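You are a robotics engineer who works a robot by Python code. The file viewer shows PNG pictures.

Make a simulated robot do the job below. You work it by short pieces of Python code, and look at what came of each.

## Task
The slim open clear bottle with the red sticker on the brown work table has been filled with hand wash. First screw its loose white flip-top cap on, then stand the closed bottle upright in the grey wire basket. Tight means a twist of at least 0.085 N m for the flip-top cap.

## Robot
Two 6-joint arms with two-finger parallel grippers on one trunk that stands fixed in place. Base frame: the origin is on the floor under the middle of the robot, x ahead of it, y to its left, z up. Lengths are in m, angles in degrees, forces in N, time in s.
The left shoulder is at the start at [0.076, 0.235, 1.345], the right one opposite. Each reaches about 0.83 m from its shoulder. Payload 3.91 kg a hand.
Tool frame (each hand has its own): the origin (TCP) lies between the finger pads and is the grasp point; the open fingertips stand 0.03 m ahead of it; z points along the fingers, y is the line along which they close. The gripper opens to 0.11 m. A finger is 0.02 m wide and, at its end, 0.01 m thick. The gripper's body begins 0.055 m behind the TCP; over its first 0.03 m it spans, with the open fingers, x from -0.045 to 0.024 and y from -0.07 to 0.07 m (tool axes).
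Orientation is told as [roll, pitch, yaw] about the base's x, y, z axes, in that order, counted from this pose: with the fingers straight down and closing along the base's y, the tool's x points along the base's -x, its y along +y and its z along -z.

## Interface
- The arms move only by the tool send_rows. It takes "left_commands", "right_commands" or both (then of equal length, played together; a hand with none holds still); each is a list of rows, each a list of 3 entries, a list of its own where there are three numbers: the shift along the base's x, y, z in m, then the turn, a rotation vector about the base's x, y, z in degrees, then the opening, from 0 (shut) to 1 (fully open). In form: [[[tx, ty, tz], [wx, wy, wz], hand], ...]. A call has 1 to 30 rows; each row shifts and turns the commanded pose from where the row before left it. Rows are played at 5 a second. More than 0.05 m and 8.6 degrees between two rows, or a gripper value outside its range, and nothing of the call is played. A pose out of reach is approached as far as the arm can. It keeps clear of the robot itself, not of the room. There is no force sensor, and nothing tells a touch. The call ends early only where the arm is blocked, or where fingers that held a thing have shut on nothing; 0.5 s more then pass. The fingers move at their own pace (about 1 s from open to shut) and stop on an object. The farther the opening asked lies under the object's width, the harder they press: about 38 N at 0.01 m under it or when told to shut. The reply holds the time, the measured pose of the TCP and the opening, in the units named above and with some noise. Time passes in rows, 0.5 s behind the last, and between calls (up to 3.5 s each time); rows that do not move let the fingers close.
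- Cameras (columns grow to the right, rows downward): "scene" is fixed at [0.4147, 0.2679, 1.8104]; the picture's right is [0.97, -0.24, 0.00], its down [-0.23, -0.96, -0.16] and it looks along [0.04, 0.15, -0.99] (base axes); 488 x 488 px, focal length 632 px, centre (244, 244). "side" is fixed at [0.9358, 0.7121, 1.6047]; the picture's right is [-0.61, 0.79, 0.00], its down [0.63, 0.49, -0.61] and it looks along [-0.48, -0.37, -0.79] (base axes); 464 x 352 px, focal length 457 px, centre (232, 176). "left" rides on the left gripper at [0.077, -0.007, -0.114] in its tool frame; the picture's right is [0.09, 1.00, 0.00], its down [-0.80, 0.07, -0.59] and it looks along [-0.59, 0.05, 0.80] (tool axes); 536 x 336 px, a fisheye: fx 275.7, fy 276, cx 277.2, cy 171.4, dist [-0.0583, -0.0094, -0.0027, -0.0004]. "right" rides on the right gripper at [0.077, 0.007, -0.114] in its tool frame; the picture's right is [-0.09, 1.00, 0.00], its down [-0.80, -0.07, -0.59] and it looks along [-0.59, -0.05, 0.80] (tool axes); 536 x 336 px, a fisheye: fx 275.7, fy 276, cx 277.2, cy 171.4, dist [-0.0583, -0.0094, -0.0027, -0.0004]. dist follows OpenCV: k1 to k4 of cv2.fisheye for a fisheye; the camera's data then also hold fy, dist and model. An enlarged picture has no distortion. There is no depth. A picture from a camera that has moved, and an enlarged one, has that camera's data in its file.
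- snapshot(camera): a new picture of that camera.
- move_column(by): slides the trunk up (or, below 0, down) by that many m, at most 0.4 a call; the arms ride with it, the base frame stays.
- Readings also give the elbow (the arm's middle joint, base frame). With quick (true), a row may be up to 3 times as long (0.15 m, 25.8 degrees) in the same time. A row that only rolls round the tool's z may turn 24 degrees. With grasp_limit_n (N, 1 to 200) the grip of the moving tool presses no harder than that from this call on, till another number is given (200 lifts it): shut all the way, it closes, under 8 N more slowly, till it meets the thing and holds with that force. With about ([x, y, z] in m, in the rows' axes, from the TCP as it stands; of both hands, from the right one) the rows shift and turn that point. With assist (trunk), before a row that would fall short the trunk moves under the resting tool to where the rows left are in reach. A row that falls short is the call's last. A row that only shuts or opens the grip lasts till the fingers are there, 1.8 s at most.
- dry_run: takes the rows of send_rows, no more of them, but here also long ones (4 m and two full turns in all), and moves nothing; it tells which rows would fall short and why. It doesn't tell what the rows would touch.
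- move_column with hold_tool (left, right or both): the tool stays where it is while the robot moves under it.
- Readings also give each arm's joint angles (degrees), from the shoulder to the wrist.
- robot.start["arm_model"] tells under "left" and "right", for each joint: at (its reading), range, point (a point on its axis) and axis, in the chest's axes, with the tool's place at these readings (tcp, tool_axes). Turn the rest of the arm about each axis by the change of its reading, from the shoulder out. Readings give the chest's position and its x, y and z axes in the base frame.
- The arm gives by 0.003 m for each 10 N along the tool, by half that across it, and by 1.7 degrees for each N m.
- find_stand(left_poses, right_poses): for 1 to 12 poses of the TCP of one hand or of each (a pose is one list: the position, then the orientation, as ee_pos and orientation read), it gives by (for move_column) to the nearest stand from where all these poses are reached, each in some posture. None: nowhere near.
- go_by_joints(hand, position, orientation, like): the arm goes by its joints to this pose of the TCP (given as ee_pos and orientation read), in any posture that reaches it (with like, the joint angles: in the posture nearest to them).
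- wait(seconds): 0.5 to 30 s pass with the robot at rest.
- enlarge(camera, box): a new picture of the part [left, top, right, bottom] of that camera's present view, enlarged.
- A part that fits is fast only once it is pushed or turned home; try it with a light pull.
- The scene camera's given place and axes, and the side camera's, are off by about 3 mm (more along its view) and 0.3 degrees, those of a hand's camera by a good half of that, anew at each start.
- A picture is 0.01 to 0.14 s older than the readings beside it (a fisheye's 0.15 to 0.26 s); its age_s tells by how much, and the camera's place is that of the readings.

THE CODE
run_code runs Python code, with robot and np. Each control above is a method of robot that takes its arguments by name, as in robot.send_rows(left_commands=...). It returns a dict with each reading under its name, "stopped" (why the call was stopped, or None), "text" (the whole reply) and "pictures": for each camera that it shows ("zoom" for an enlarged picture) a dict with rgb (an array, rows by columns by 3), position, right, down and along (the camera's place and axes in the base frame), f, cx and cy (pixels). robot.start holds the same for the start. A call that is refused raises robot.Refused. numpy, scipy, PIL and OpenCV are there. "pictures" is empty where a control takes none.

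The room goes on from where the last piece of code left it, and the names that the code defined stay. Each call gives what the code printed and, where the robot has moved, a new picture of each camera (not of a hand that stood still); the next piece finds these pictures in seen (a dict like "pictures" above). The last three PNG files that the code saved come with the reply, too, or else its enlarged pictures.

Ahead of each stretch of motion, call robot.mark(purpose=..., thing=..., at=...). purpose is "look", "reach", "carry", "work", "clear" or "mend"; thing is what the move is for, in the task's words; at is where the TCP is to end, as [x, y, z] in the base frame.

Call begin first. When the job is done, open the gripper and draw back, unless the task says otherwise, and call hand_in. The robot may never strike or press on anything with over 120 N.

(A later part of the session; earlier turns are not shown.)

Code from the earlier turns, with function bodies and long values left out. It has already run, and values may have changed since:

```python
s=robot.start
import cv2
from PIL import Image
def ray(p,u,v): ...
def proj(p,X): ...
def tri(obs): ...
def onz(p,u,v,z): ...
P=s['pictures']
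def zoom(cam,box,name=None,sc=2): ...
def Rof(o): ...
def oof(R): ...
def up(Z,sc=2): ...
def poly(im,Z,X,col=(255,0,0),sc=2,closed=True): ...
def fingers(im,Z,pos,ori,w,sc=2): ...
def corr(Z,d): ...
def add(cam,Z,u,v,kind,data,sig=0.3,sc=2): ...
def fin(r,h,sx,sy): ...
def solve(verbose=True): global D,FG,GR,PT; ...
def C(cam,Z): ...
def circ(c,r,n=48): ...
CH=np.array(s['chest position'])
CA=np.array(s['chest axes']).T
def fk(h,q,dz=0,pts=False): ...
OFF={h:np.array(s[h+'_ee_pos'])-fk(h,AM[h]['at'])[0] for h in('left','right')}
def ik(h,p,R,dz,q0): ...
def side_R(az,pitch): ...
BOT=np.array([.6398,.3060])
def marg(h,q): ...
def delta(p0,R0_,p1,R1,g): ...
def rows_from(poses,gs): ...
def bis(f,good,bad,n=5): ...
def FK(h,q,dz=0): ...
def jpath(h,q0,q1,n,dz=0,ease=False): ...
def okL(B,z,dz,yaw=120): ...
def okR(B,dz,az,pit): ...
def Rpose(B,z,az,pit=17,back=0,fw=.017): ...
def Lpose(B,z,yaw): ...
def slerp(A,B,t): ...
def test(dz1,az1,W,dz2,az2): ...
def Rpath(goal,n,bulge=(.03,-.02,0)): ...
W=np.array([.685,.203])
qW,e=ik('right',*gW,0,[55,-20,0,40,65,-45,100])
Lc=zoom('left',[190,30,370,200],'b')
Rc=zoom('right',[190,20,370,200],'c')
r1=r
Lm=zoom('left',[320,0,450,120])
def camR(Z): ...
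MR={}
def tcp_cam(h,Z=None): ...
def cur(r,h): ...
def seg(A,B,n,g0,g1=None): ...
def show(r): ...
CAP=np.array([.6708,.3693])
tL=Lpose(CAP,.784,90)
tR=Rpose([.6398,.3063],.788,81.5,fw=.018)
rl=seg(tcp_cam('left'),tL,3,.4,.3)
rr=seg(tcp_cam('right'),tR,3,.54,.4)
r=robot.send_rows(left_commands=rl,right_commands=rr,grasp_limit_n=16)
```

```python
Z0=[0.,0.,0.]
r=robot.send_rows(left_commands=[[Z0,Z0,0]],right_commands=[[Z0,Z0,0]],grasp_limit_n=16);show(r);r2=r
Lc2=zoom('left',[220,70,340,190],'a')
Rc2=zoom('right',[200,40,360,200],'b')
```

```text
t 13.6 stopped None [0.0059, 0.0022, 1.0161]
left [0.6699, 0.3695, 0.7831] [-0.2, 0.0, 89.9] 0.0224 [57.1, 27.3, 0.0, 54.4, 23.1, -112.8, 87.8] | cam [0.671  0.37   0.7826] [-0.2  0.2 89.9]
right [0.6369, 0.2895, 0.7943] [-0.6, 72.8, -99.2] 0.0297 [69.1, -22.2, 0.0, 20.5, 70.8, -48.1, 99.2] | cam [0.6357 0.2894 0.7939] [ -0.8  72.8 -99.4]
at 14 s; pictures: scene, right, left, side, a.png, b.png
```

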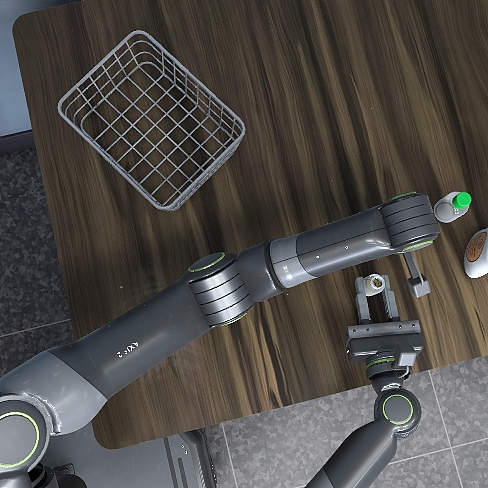

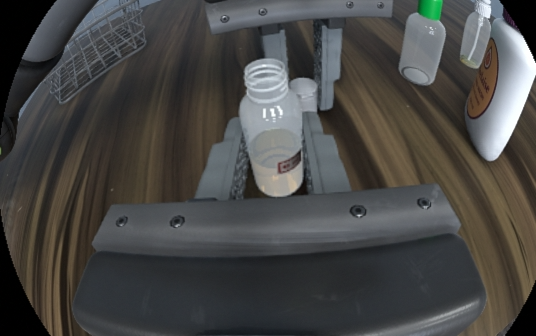

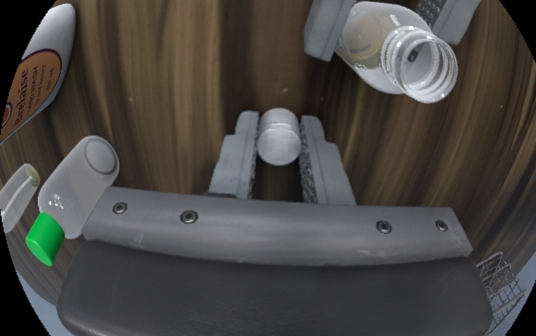

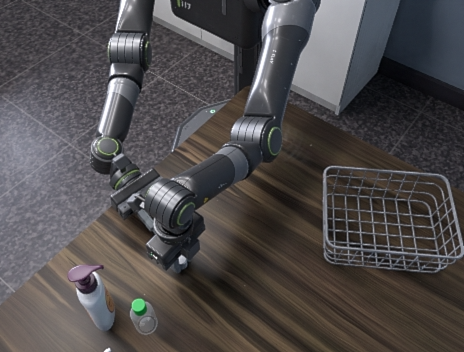

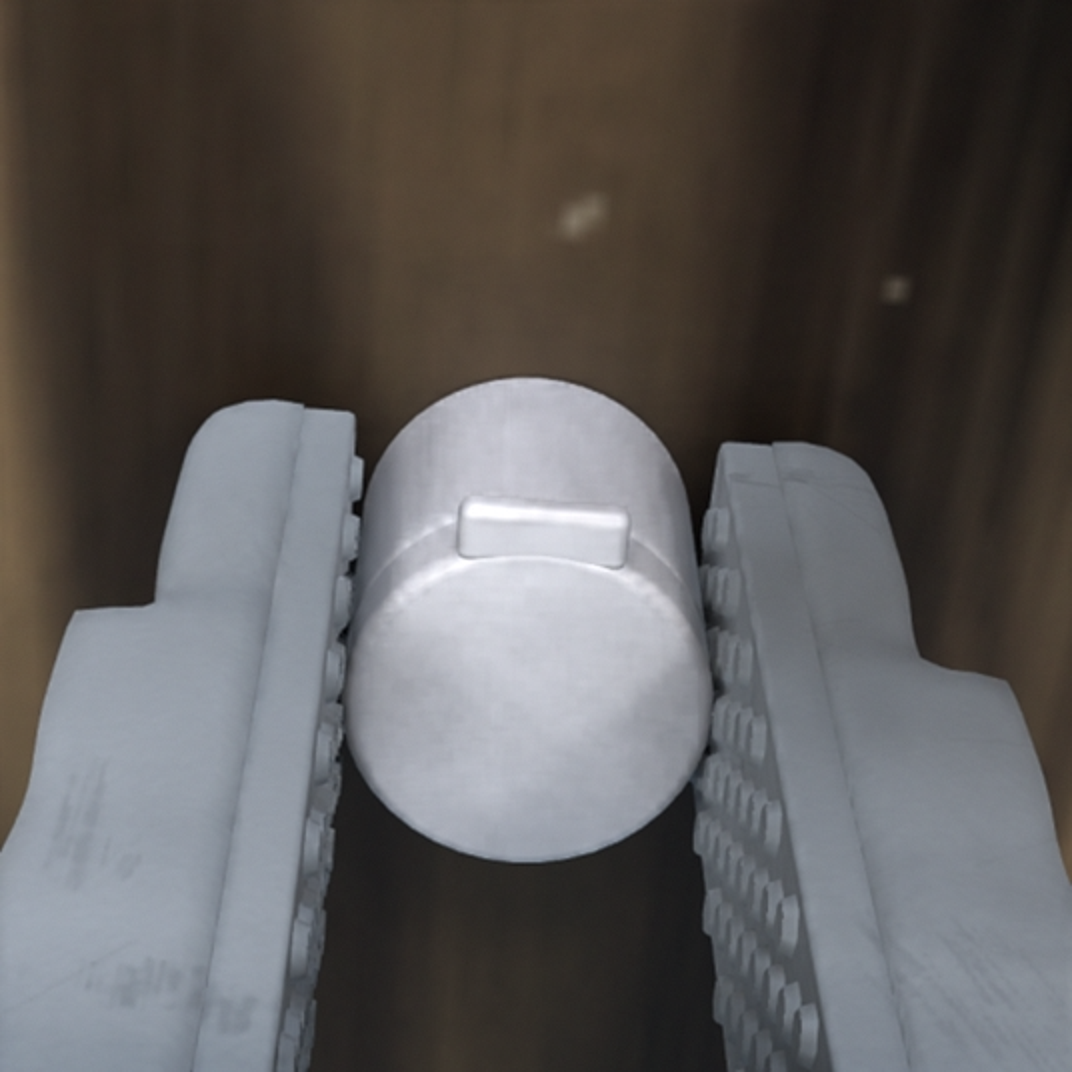

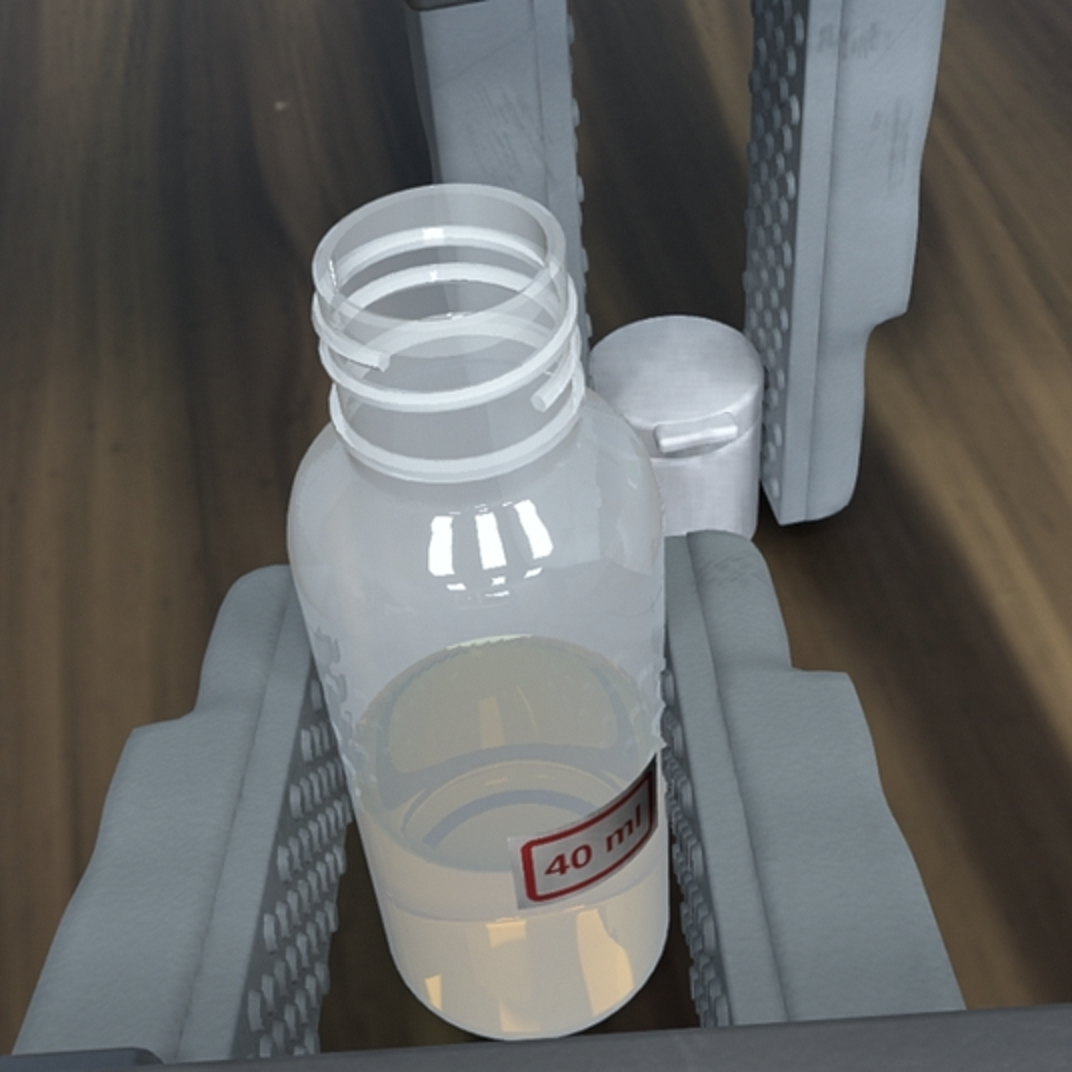

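```python
robot.mark(purpose='carry',thing='white flip-top cap onto the clear bottle',at=[*map(float,W),.874])
r=robot.move_column(by=.105);show(r);r3=r
def est(r,h):
    a=cur(r,h);b=tcp_cam(h);return slerp(a,b,.5)
dz=r['chest position'][2]-CH[2]
R_a=est(r,'right');L_a=est(r,'left')
R_b=Rpose(W,.7889,64,fw=.018);L_b=Lpose(W,.875,152)
qa,_=ik('right',*R_a,dz,r['right_joint angles']);qb,e=ik('right',*R_b,dz,qW)
sm=lambda t:(lambda u:3*u*u-2*u**3)(np.clip(t,0,1))
n=20;A=[];L=[]
for i in range(n+1):
    t=sm(i/14);p,R=FK('right',qa+(qb-qa)*t,dz);wr=p-R[:,2]*.19
    Rr_=slerp(R_a,R_b,t)[1];A.append((wr+Rr_[:,2]*.19,Rr_))
    u=sm((i-4)/16);p,R=slerp(L_a,L_b,u);p[2]=L_a[0][2]+(L_b[0][2]-L_a[0][2])*u**2;L.append((p,R))
A[0]=R_a
for a_,l_ in list(zip(A,L))[::2]: print(a_[0].round(3),l_[0].round(3))
rl=rows_from(L,0);rr=rows_from(A,0)
tx=robot.dry_run(left_commands=rl,right_commands=rr)['text'];print(tx)
if tx.startswith('every'):
    r=robot.send_rows(left_commands=rl,right_commands=rr);show(r);print(R_b[0],L_b[0])
```

```text
t 15.4 stopped None [0.0073, 0.0035, 1.1226]
left [0.6728, 0.3699, 0.8872] [-0.1, 0.1, 89.9] 0.0224 [56.9, 27.2, 0.0, 54.3, 23.0, -112.6, 87.7] | cam [0.6723 0.3692 0.8867] [-0.1  0.2 89.9]
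right [0.6386, 0.2917, 0.8977] [-0.8, 72.8, -99.4] 0.0297 [69.4, -22.1, 0.0, 19.7, 71.4, -47.9, 98.5] | cam [0.6372 0.2894 0.8996] [ -0.5  72.8 -99.1]
[0.638 0.291 0.899] [0.673 0.37  0.887]
[0.641 0.286 0.893] [0.673 0.37  0.887]
[0.65  0.272 0.878] [0.673 0.37  0.887]
[0.659 0.253 0.858] [0.673 0.362 0.887]
[0.668 0.231 0.836] [0.675 0.344 0.887]
[0.674 0.21  0.815] [0.676 0.317 0.886]
[0.677 0.194 0.8  ] [0.679 0.286 0.884]
[0.677 0.188 0.794] [0.681 0.256 0.881]
[0.677 0.188 0.794] [0.683 0.229 0.878]
[0.677 0.188 0.794] [0.684 0.21  0.876]
[0.677 0.188 0.794] [0.685 0.203 0.875]
every row is in reach
t 20.7 stopped None [0.0076, 0.0018, 1.1234]
left [0.6853, 0.2031, 0.8765] [-0.1, -0.2, 151.9] 0.0224 [60.2, 9.5, 0.0, 54.8, 12.7, -113.3, 161.3] | cam [0.6841 0.2035 0.8762] [-1.00e-01 -2.00e-01  1.52e+02]
right [0.6723, 0.1837, 0.7941] [1.7, 73.2, -114.2] 0.0297 [48.4, -17.5, 0.0, 36.7, 64.1, -40.3, 99.4] | cam [0.6721 0.1819 0.7971] [   1.6   73.1 -114.2]
[0.6774541  0.18752862 0.79416269] [0.685 0.203 0.875]
at 21 s; pictures: scene, right, left, side
```

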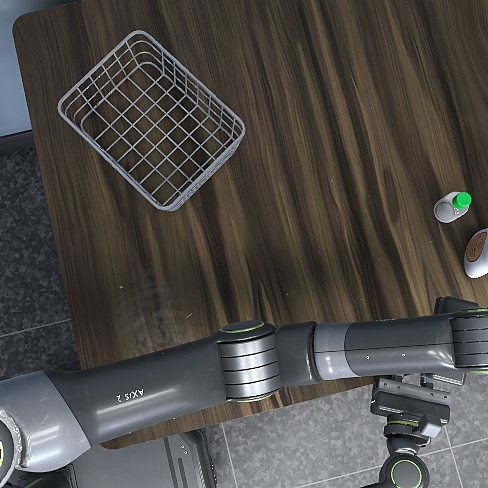

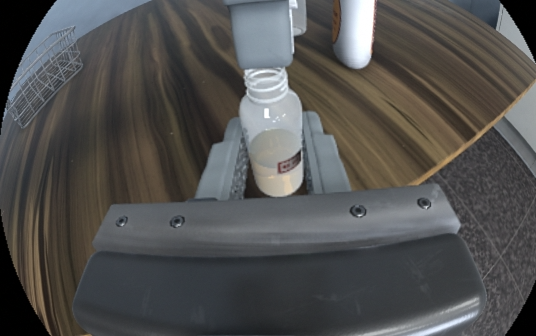

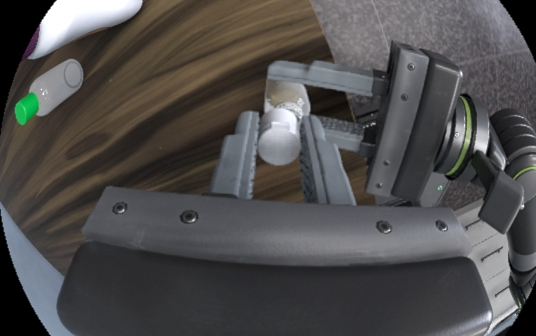

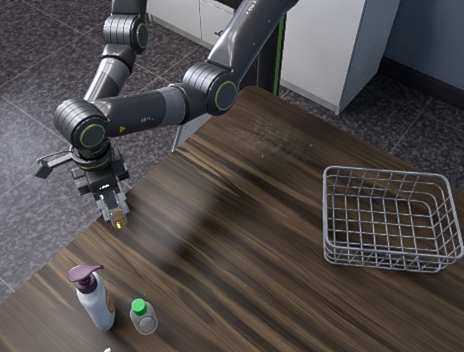

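```python
r4=r
Lc3=zoom('left',[230,55,340,175]);Rc3=zoom('right',[200,10,340,150]);Sd3=zoom('side',[85,185,150,235])
pR,RR=est(r4,'right');pL,RL=est(r4,'left')
pR2,RR2=slerp(cur(r2,'right'),tcp_cam('right',Rc2),.5)
mouth_t=RR2.T@(np.array([.6392,.3063,.8338])-pR2);axis_t=RR2.T@[0,0,1];print(mouth_t,axis_t)
mouth_t[1]=0;axis_t[1]=0
def cyl(im,Q,c,ax,prof,col=(255,0,0)):
    ax=ax/np.linalg.norm(ax);e1=np.cross(ax,[0,1,0]);e1/=np.linalg.norm(e1);e2=np.cross(ax,e1);t=np.linspace(0,2*np.pi,48,endpoint=False)
    for d,rad in prof: poly(im,Q,c+ax*d+rad*(np.outer(np.cos(t),e1)+np.outer(np.sin(t),e2)),col)
BP=((0,.009),(-.0125,.0095),(-.083,.0158));CP=((0,.0113),(.024,.0113))
m=pR+RR@mouth_t;ax=RR@axis_t;cb=pL+RL@[0,0,.034];print('mouth',m,ax,'cap bottom',cb)
for nm,cam,Z in zip('abc',('left','right','side'),(Lc3,Rc3,Sd3)):
    Q=C(cam,Z);im=up(Z);cyl(im,Q,m,ax,BP);cyl(im,Q,cb,-RL[:,2],CP,(0,255,0));Image.fromarray(im).save(nm+'.png')
```

```text
[0.04299951 0.00020804 0.00458205] [ 0.95516058 -0.00363526 -0.29606597]
mouth [0.67924969 0.19808386 0.83541768] [-0.01060055 -0.0025724   0.9999339 ] cap bottom [0.68463186 0.20342317 0.84233919]
at 21 s; pictures: a.png, b.png, c.png
```

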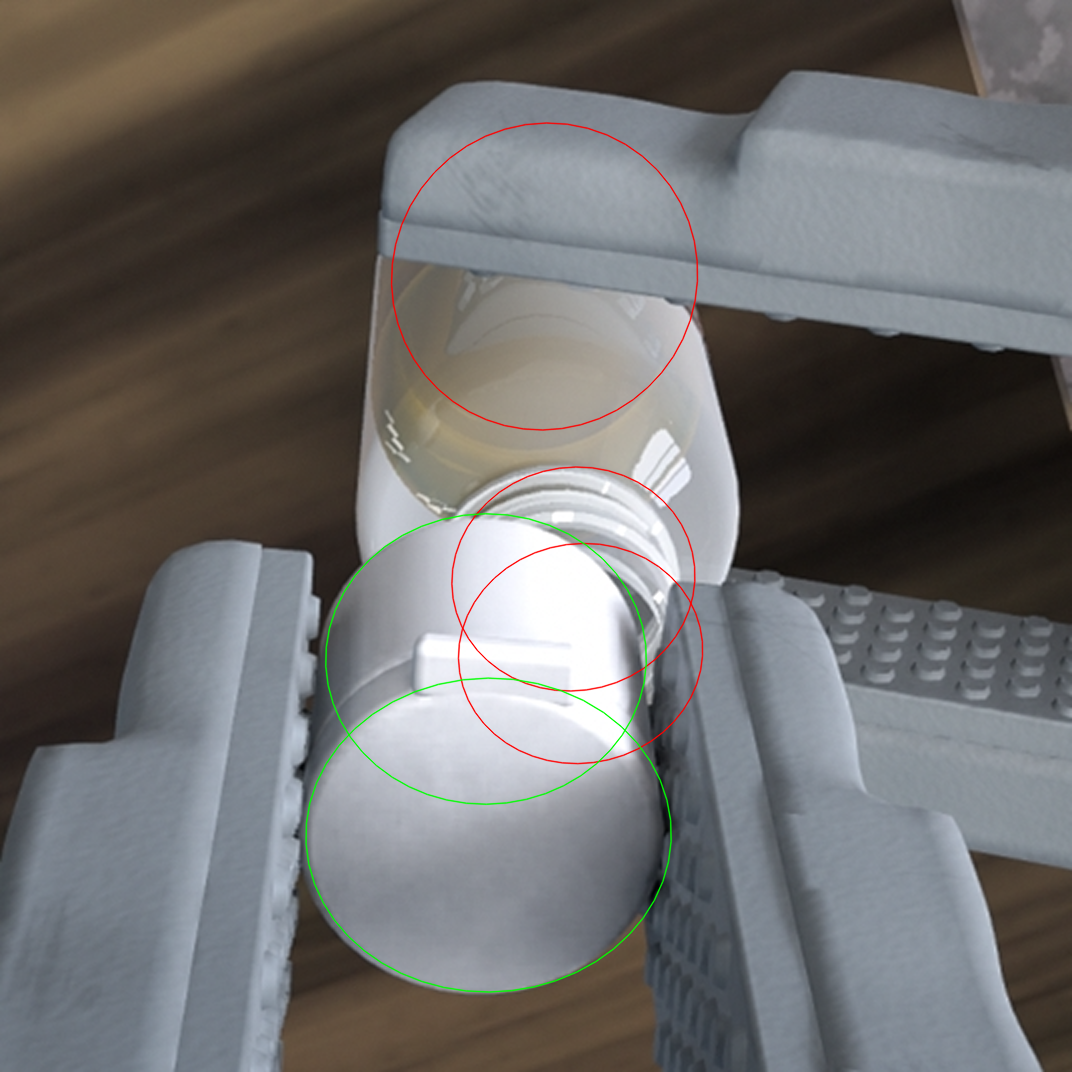

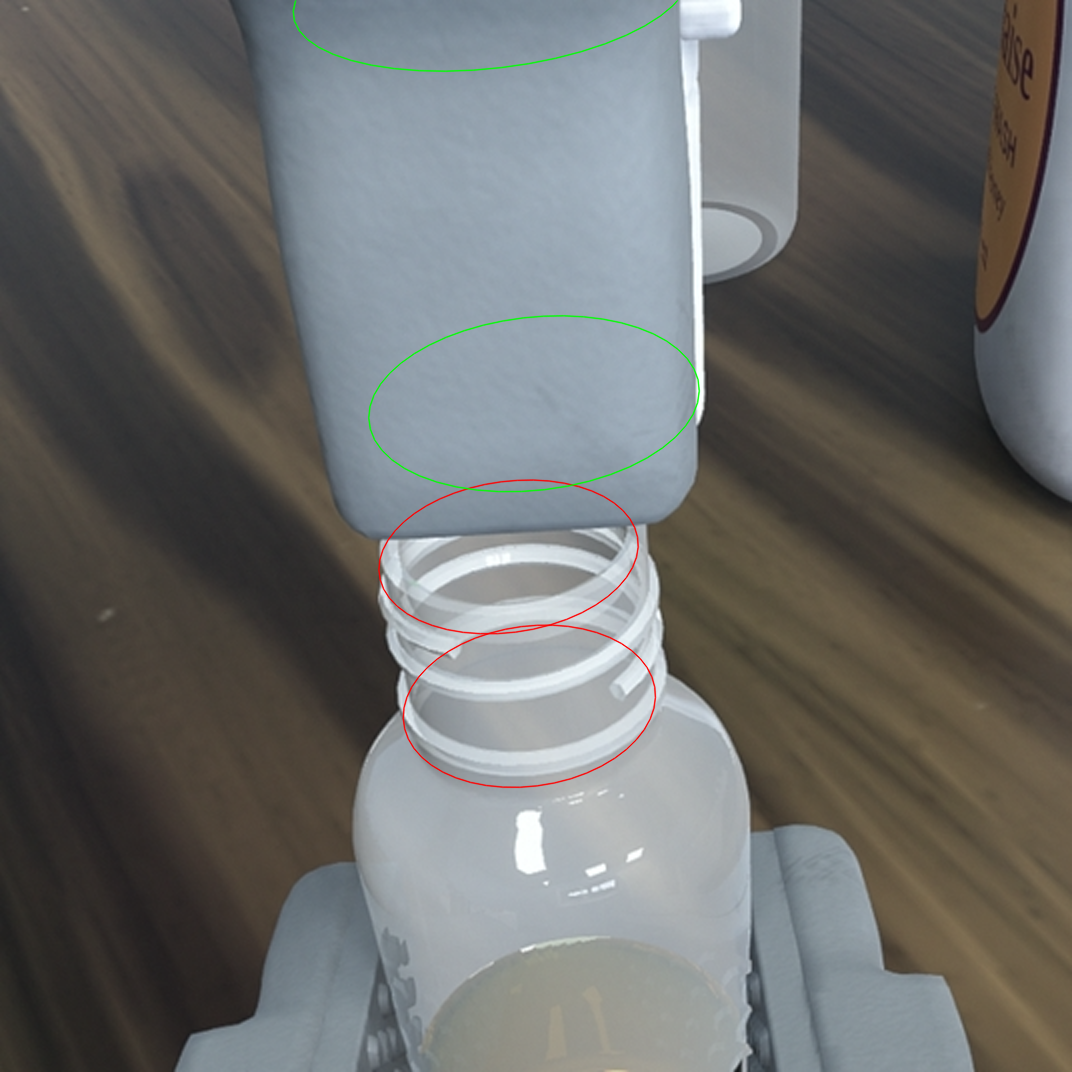

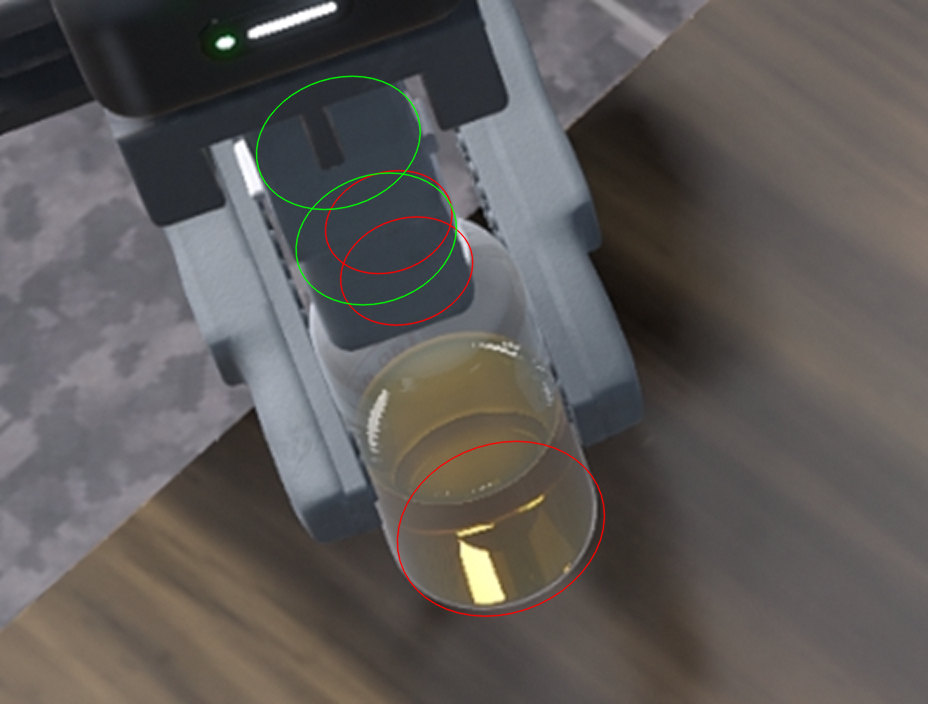

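```python
print(tcp_cam('right')[0])
d=np.array([-.0049,-.0044,-.004])
r=robot.send_rows(left_commands=[[list(d/3),Z0,0]]*3);show(r)
def view(r,save=True):
    global Lc3,Rc3,Sd3
    Lc3=zoom('left',[230,55,340,175]);Rc3=zoom('right',[200,10,340,150]);Sd3=zoom('side',[85,185,150,235])
    pR,RR=est(r,'right');pL,RL=est(r,'left')
    m=pR+RR@mouth_t;ax=RR@axis_t;cb=pL+RL@[0,0,.034];print('mouth',m.round(4),ax.round(3),'cap bottom',cb.round(4))
    for nm,cam,Z in zip('abc',('left','right','side'),(Lc3,Rc3,Sd3)):
        Q=C(cam,Z);im=up(Z)
        if cam=='left':
            p,R=tcp_cam('left',Z);c0=p+R@[0,0,.034];cyl(im,Q,c0,-R[:,2],CP,(0,255,0));cyl(im,Q,c0,-R[:,2],((.8215-cb[2],.0095),))
        Image.fromarray(im).save(nm+'.png')
view(r)
```

```text
[0.67214731 0.18187007 0.79707272]
t 21.8 stopped None [0.0076, 0.0019, 1.1234]
left [0.6796, 0.1996, 0.8731] [0.0, -0.2, 151.9] 0.0224 [59.2, 8.8, 0.0, 56.4, 12.3, -113.9, 161.8] | cam [0.6803 0.1995 0.8719] [ -0.   -0.2 152. ]
right [0.6727, 0.1834, 0.7941] [1.7, 73.0, -114.1] 0.0297 [48.5, -17.4, 0.0, 36.7, 64.2, -40.3, 99.4] | cam [0.6725 0.1816 0.797 ] [   1.7   73.1 -114.1]
mouth [0.6796 0.1979 0.8354] [-0.01  -0.001  1.   ] cap bottom [0.6799 0.1996 0.8385]
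at 22 s; pictures: scene, left, side, a.png, b.png, c.png
```

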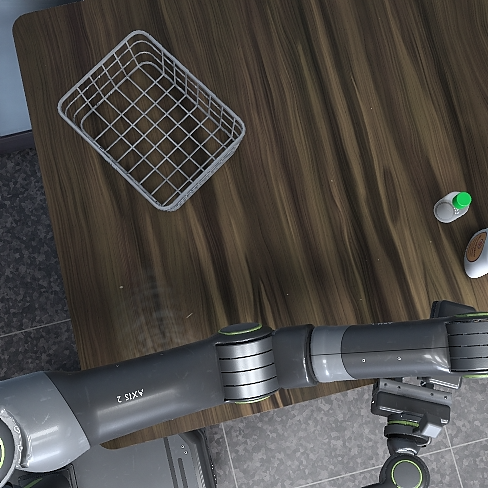

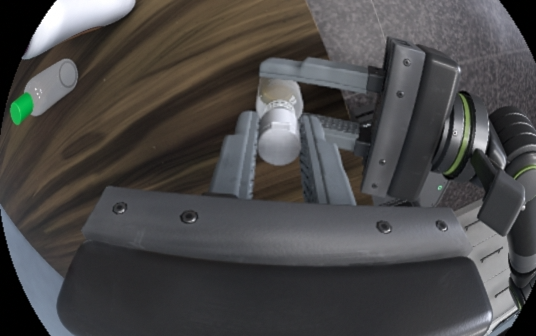

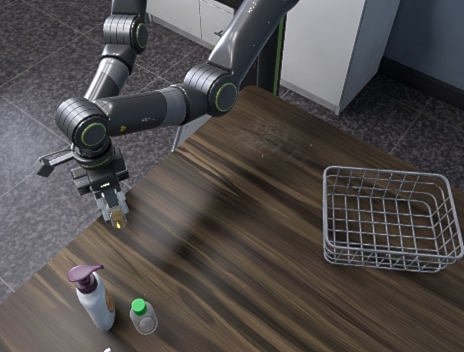

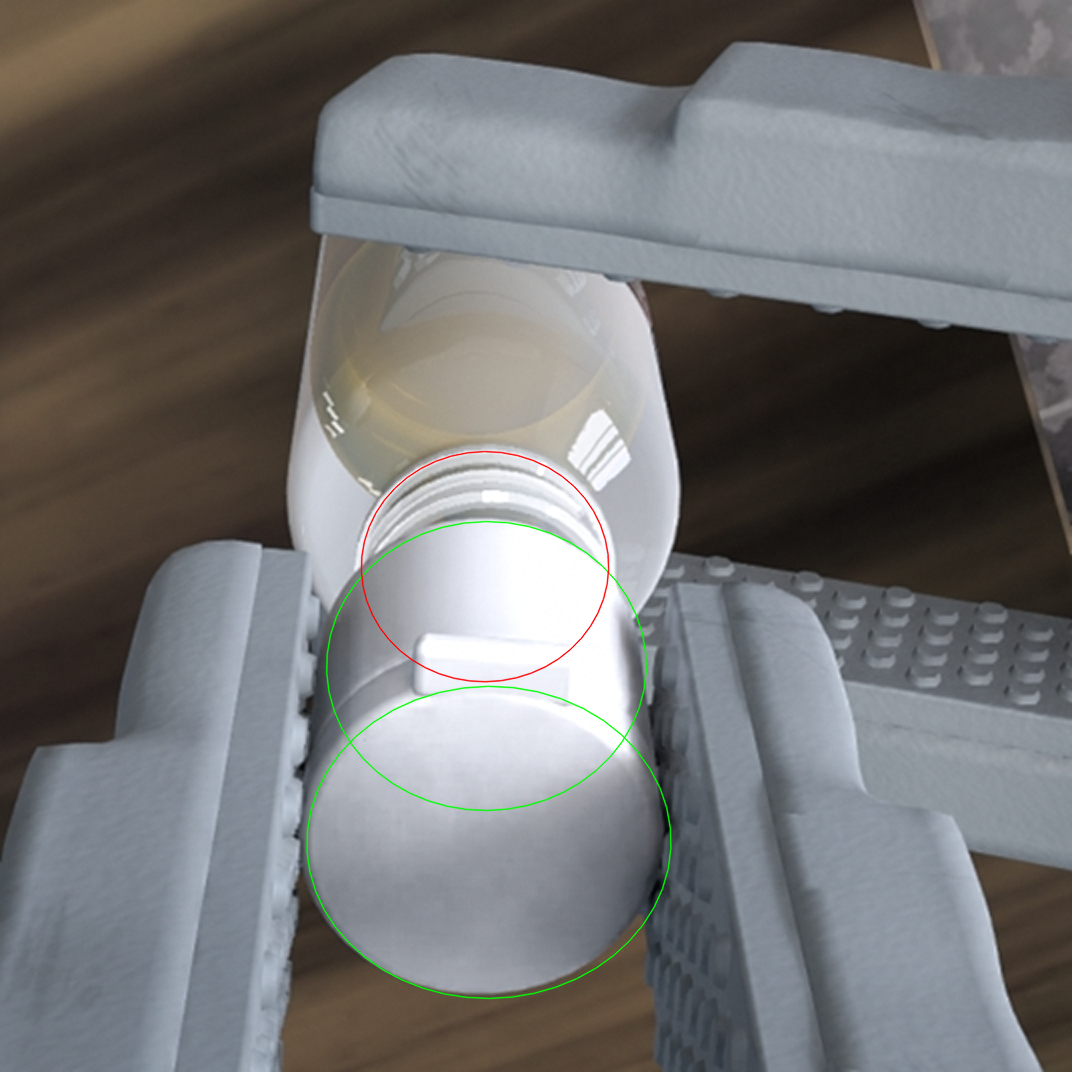

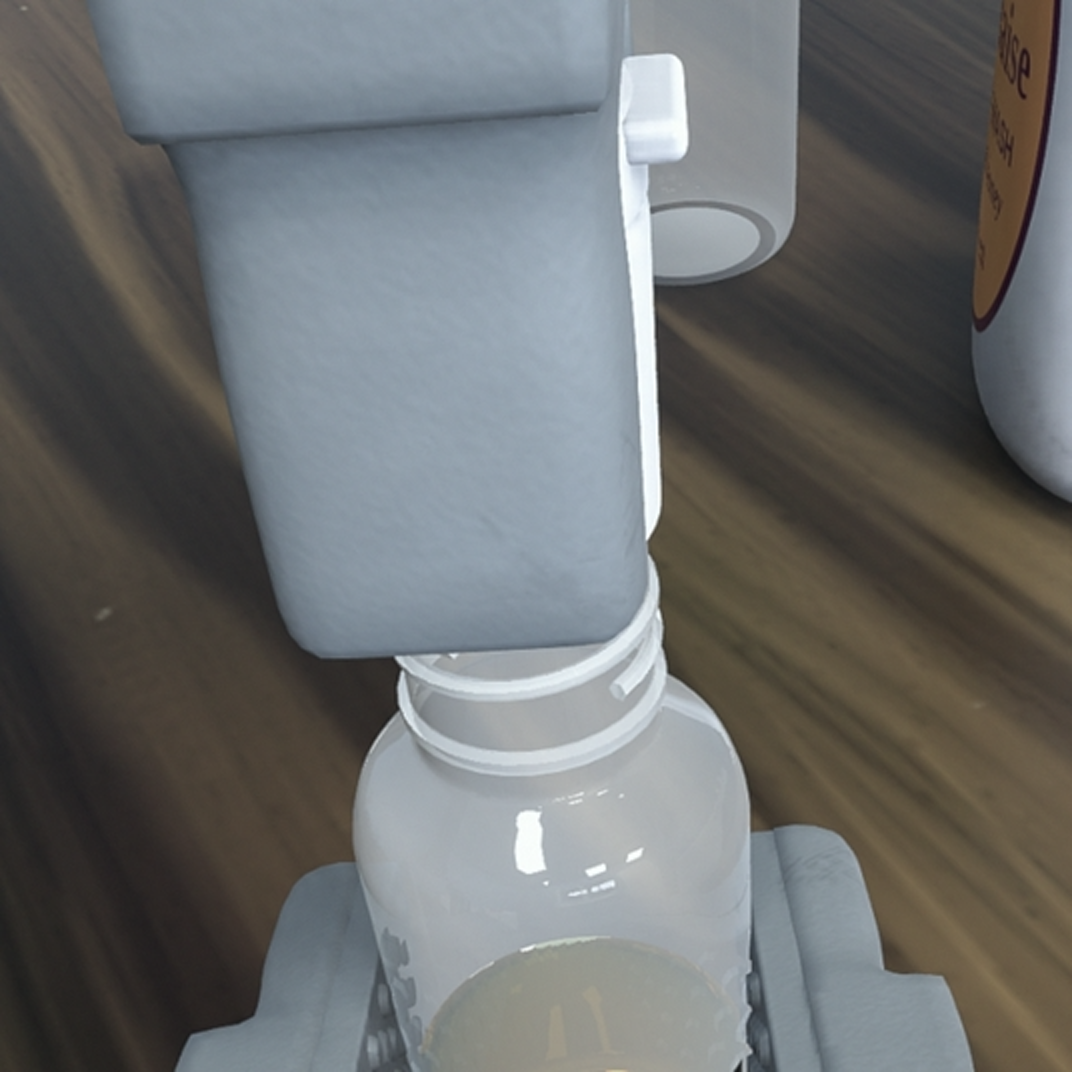

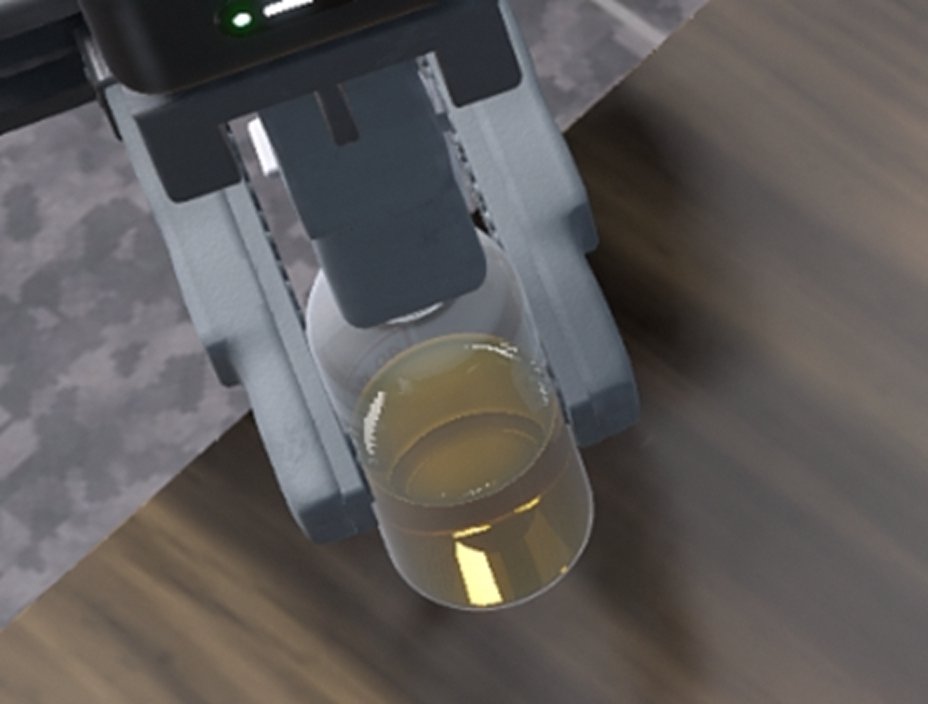

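```python
r=robot.send_rows(left_commands=[[[.001,-.0005,-.001],Z0,0]]+[[[0,0,-.0019],Z0,0]]*6);show(r);view(r)
```

```text
t 23.6 stopped None [0.0076, 0.0018, 1.1234]
left [0.6798, 0.1988, 0.8598] [-0.1, -0.2, 151.9] 0.0224 [58.6, 8.5, 0.0, 55.2, 11.9, -112.2, 161.5] | cam [0.6813 0.1985 0.8606] [-1.000e-01 -1.000e-01  1.519e+02]
right [0.6727, 0.1833, 0.7942] [1.6, 73.1, -114.2] 0.0297 [48.5, -17.4, 0.0, 36.7, 64.2, -40.3, 99.4] | cam [0.6726 0.1816 0.7972] [   1.6   73.1 -114.2]
mouth [0.6797 0.1978 0.8355] [-0.01  -0.002  1.   ] cap bottom [0.6805 0.1987 0.8262]
at 24 s; pictures: scene, left, side, a.png, b.png, c.png
```

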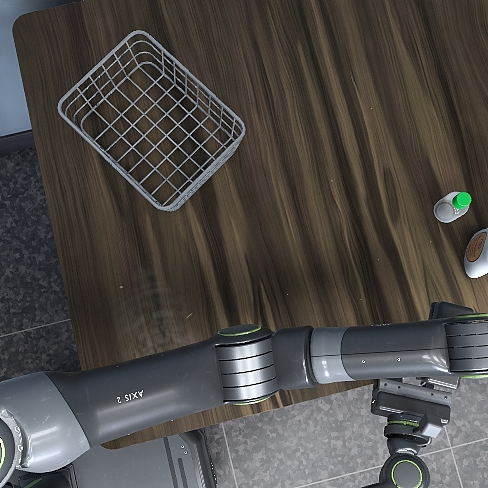

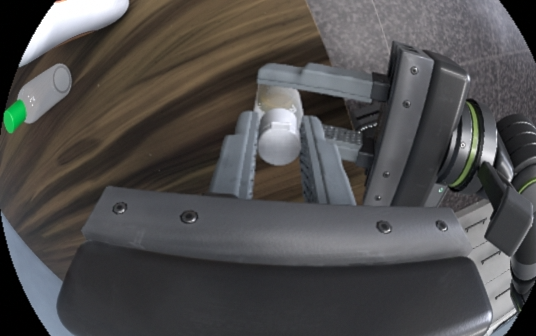

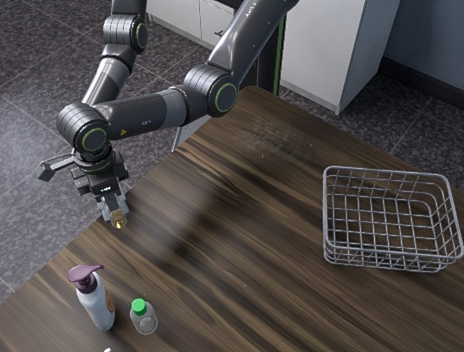

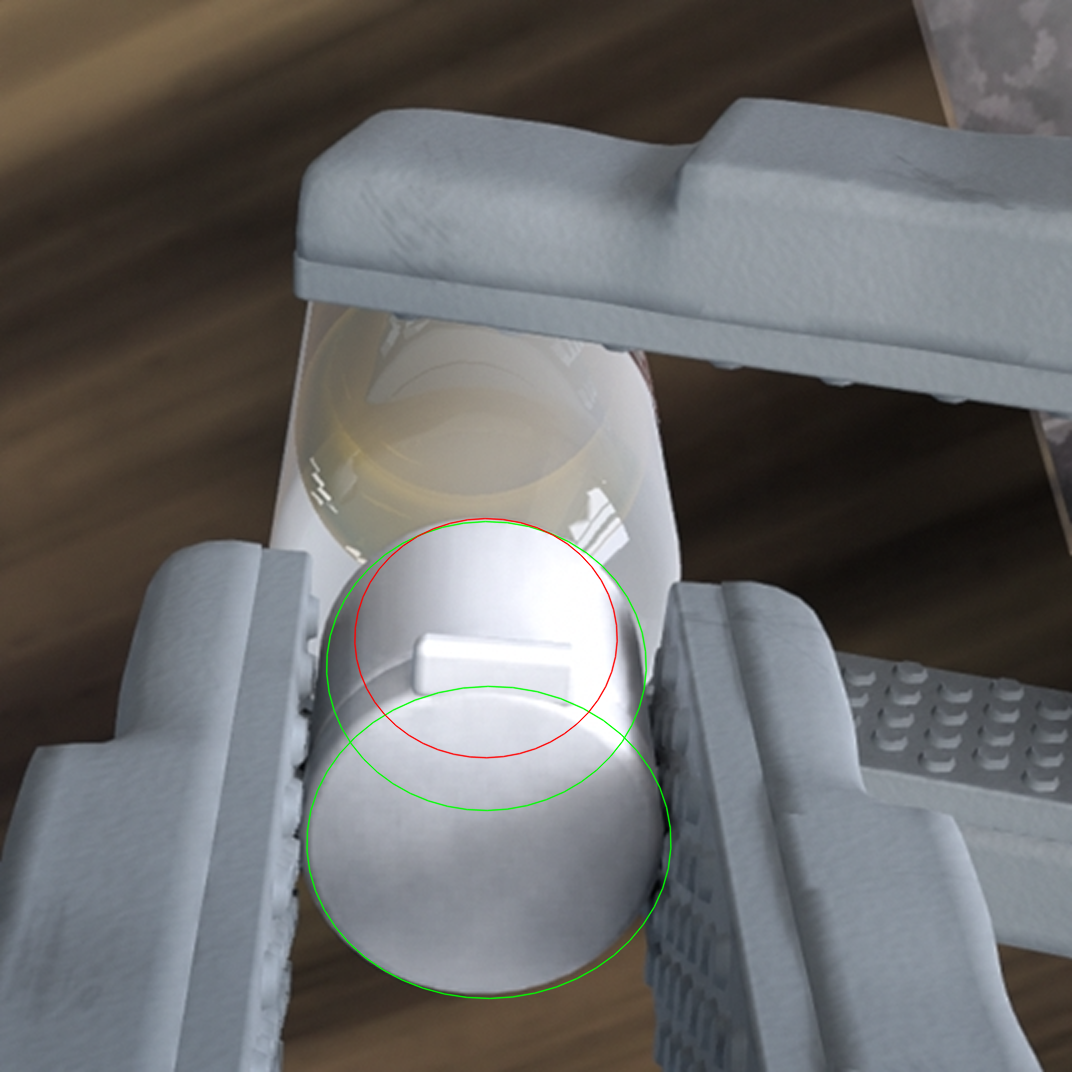

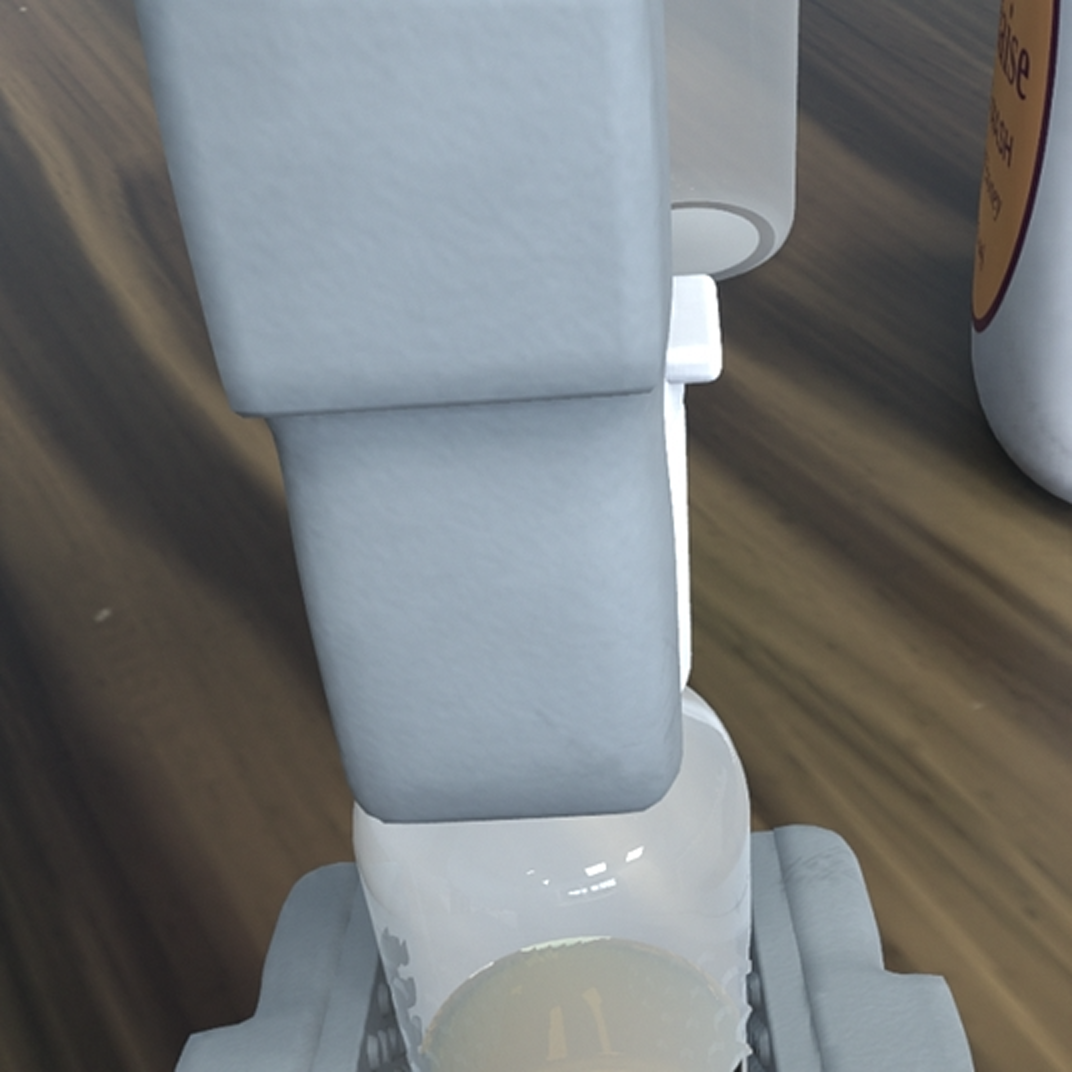

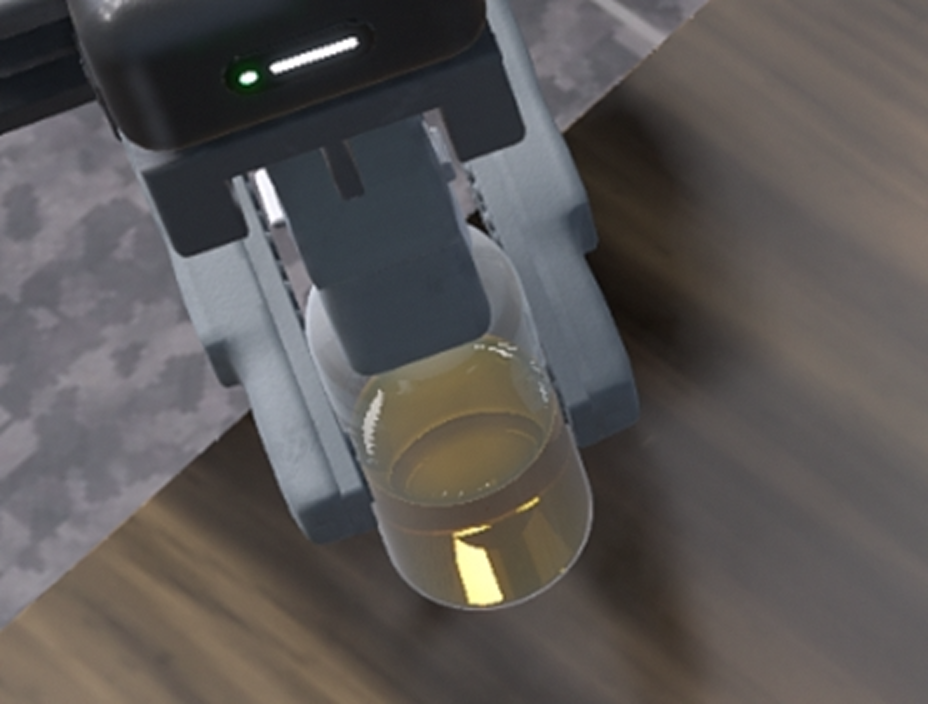

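```python
robot.mark(purpose='work',thing='white flip-top cap',at=[.6805,.1987,.855])
prevR,prevL=Rc3,Lc3
r=robot.send_rows(left_commands=[[[0,.0002,-.00125],Z0,0]]*2);show(r);view(r)
def shift(A,B,box,sr=60):
    x0,y0,x1,y1=box;a=cv2.cvtColor(up(A),cv2.COLOR_RGB2GRAY);b=cv2.cvtColor(up(B),cv2.COLOR_RGB2GRAY)
    X0,Y0=max(0,x0-sr),max(0,y0-sr)
    m=cv2.matchTemplate(b[Y0:y1+sr,X0:x1+sr],a[y0:y1,x0:x1],cv2.TM_CCOEFF_NORMED);_,v,_,l=cv2.minMaxLoc(m);return l[0]+X0-x0,l[1]+Y0-y0,round(v,2)
print('tab in right cam',shift(prevR,Rc3,(660,330,735,410)),'background',shift(prevR,Rc3,(940,200,1010,450)),'bottle',shift(prevR,Rc3,(480,860,700,980)),'tab in left cam',shift(prevL,Lc3,(400,620,590,720)))
```

```text
t 24.2 stopped None [0.0077, 0.0018, 1.1234]
left [0.6807, 0.1986, 0.8586] [0.0, -0.2, 151.9] 0.0224 [58.5, 8.5, 0.0, 55.1, 11.9, -111.9, 161.5] | cam [0.6814 0.2    0.8582] [ -0.   -0.2 151.8]
right [0.674, 0.184, 0.7955] [1.1, 73.0, -114.9] 0.0297 [48.6, -17.4, 0.0, 36.5, 64.2, -40.2, 99.6] | cam [0.6723 0.1823 0.7967] [   0.8   73.1 -115.1]
mouth [0.6804 0.1984 0.8359] [-0.006 -0.002  1.   ] cap bottom [0.681  0.1993 0.8244]
tab in right cam (-6, 23, 0.98) background (-1, -3, 0.99) bottle (0, 0, 0.99) tab in left cam (0, 2, 0.96)
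at 24 s; pictures: scene, side, a.png, b.png, c.png
```

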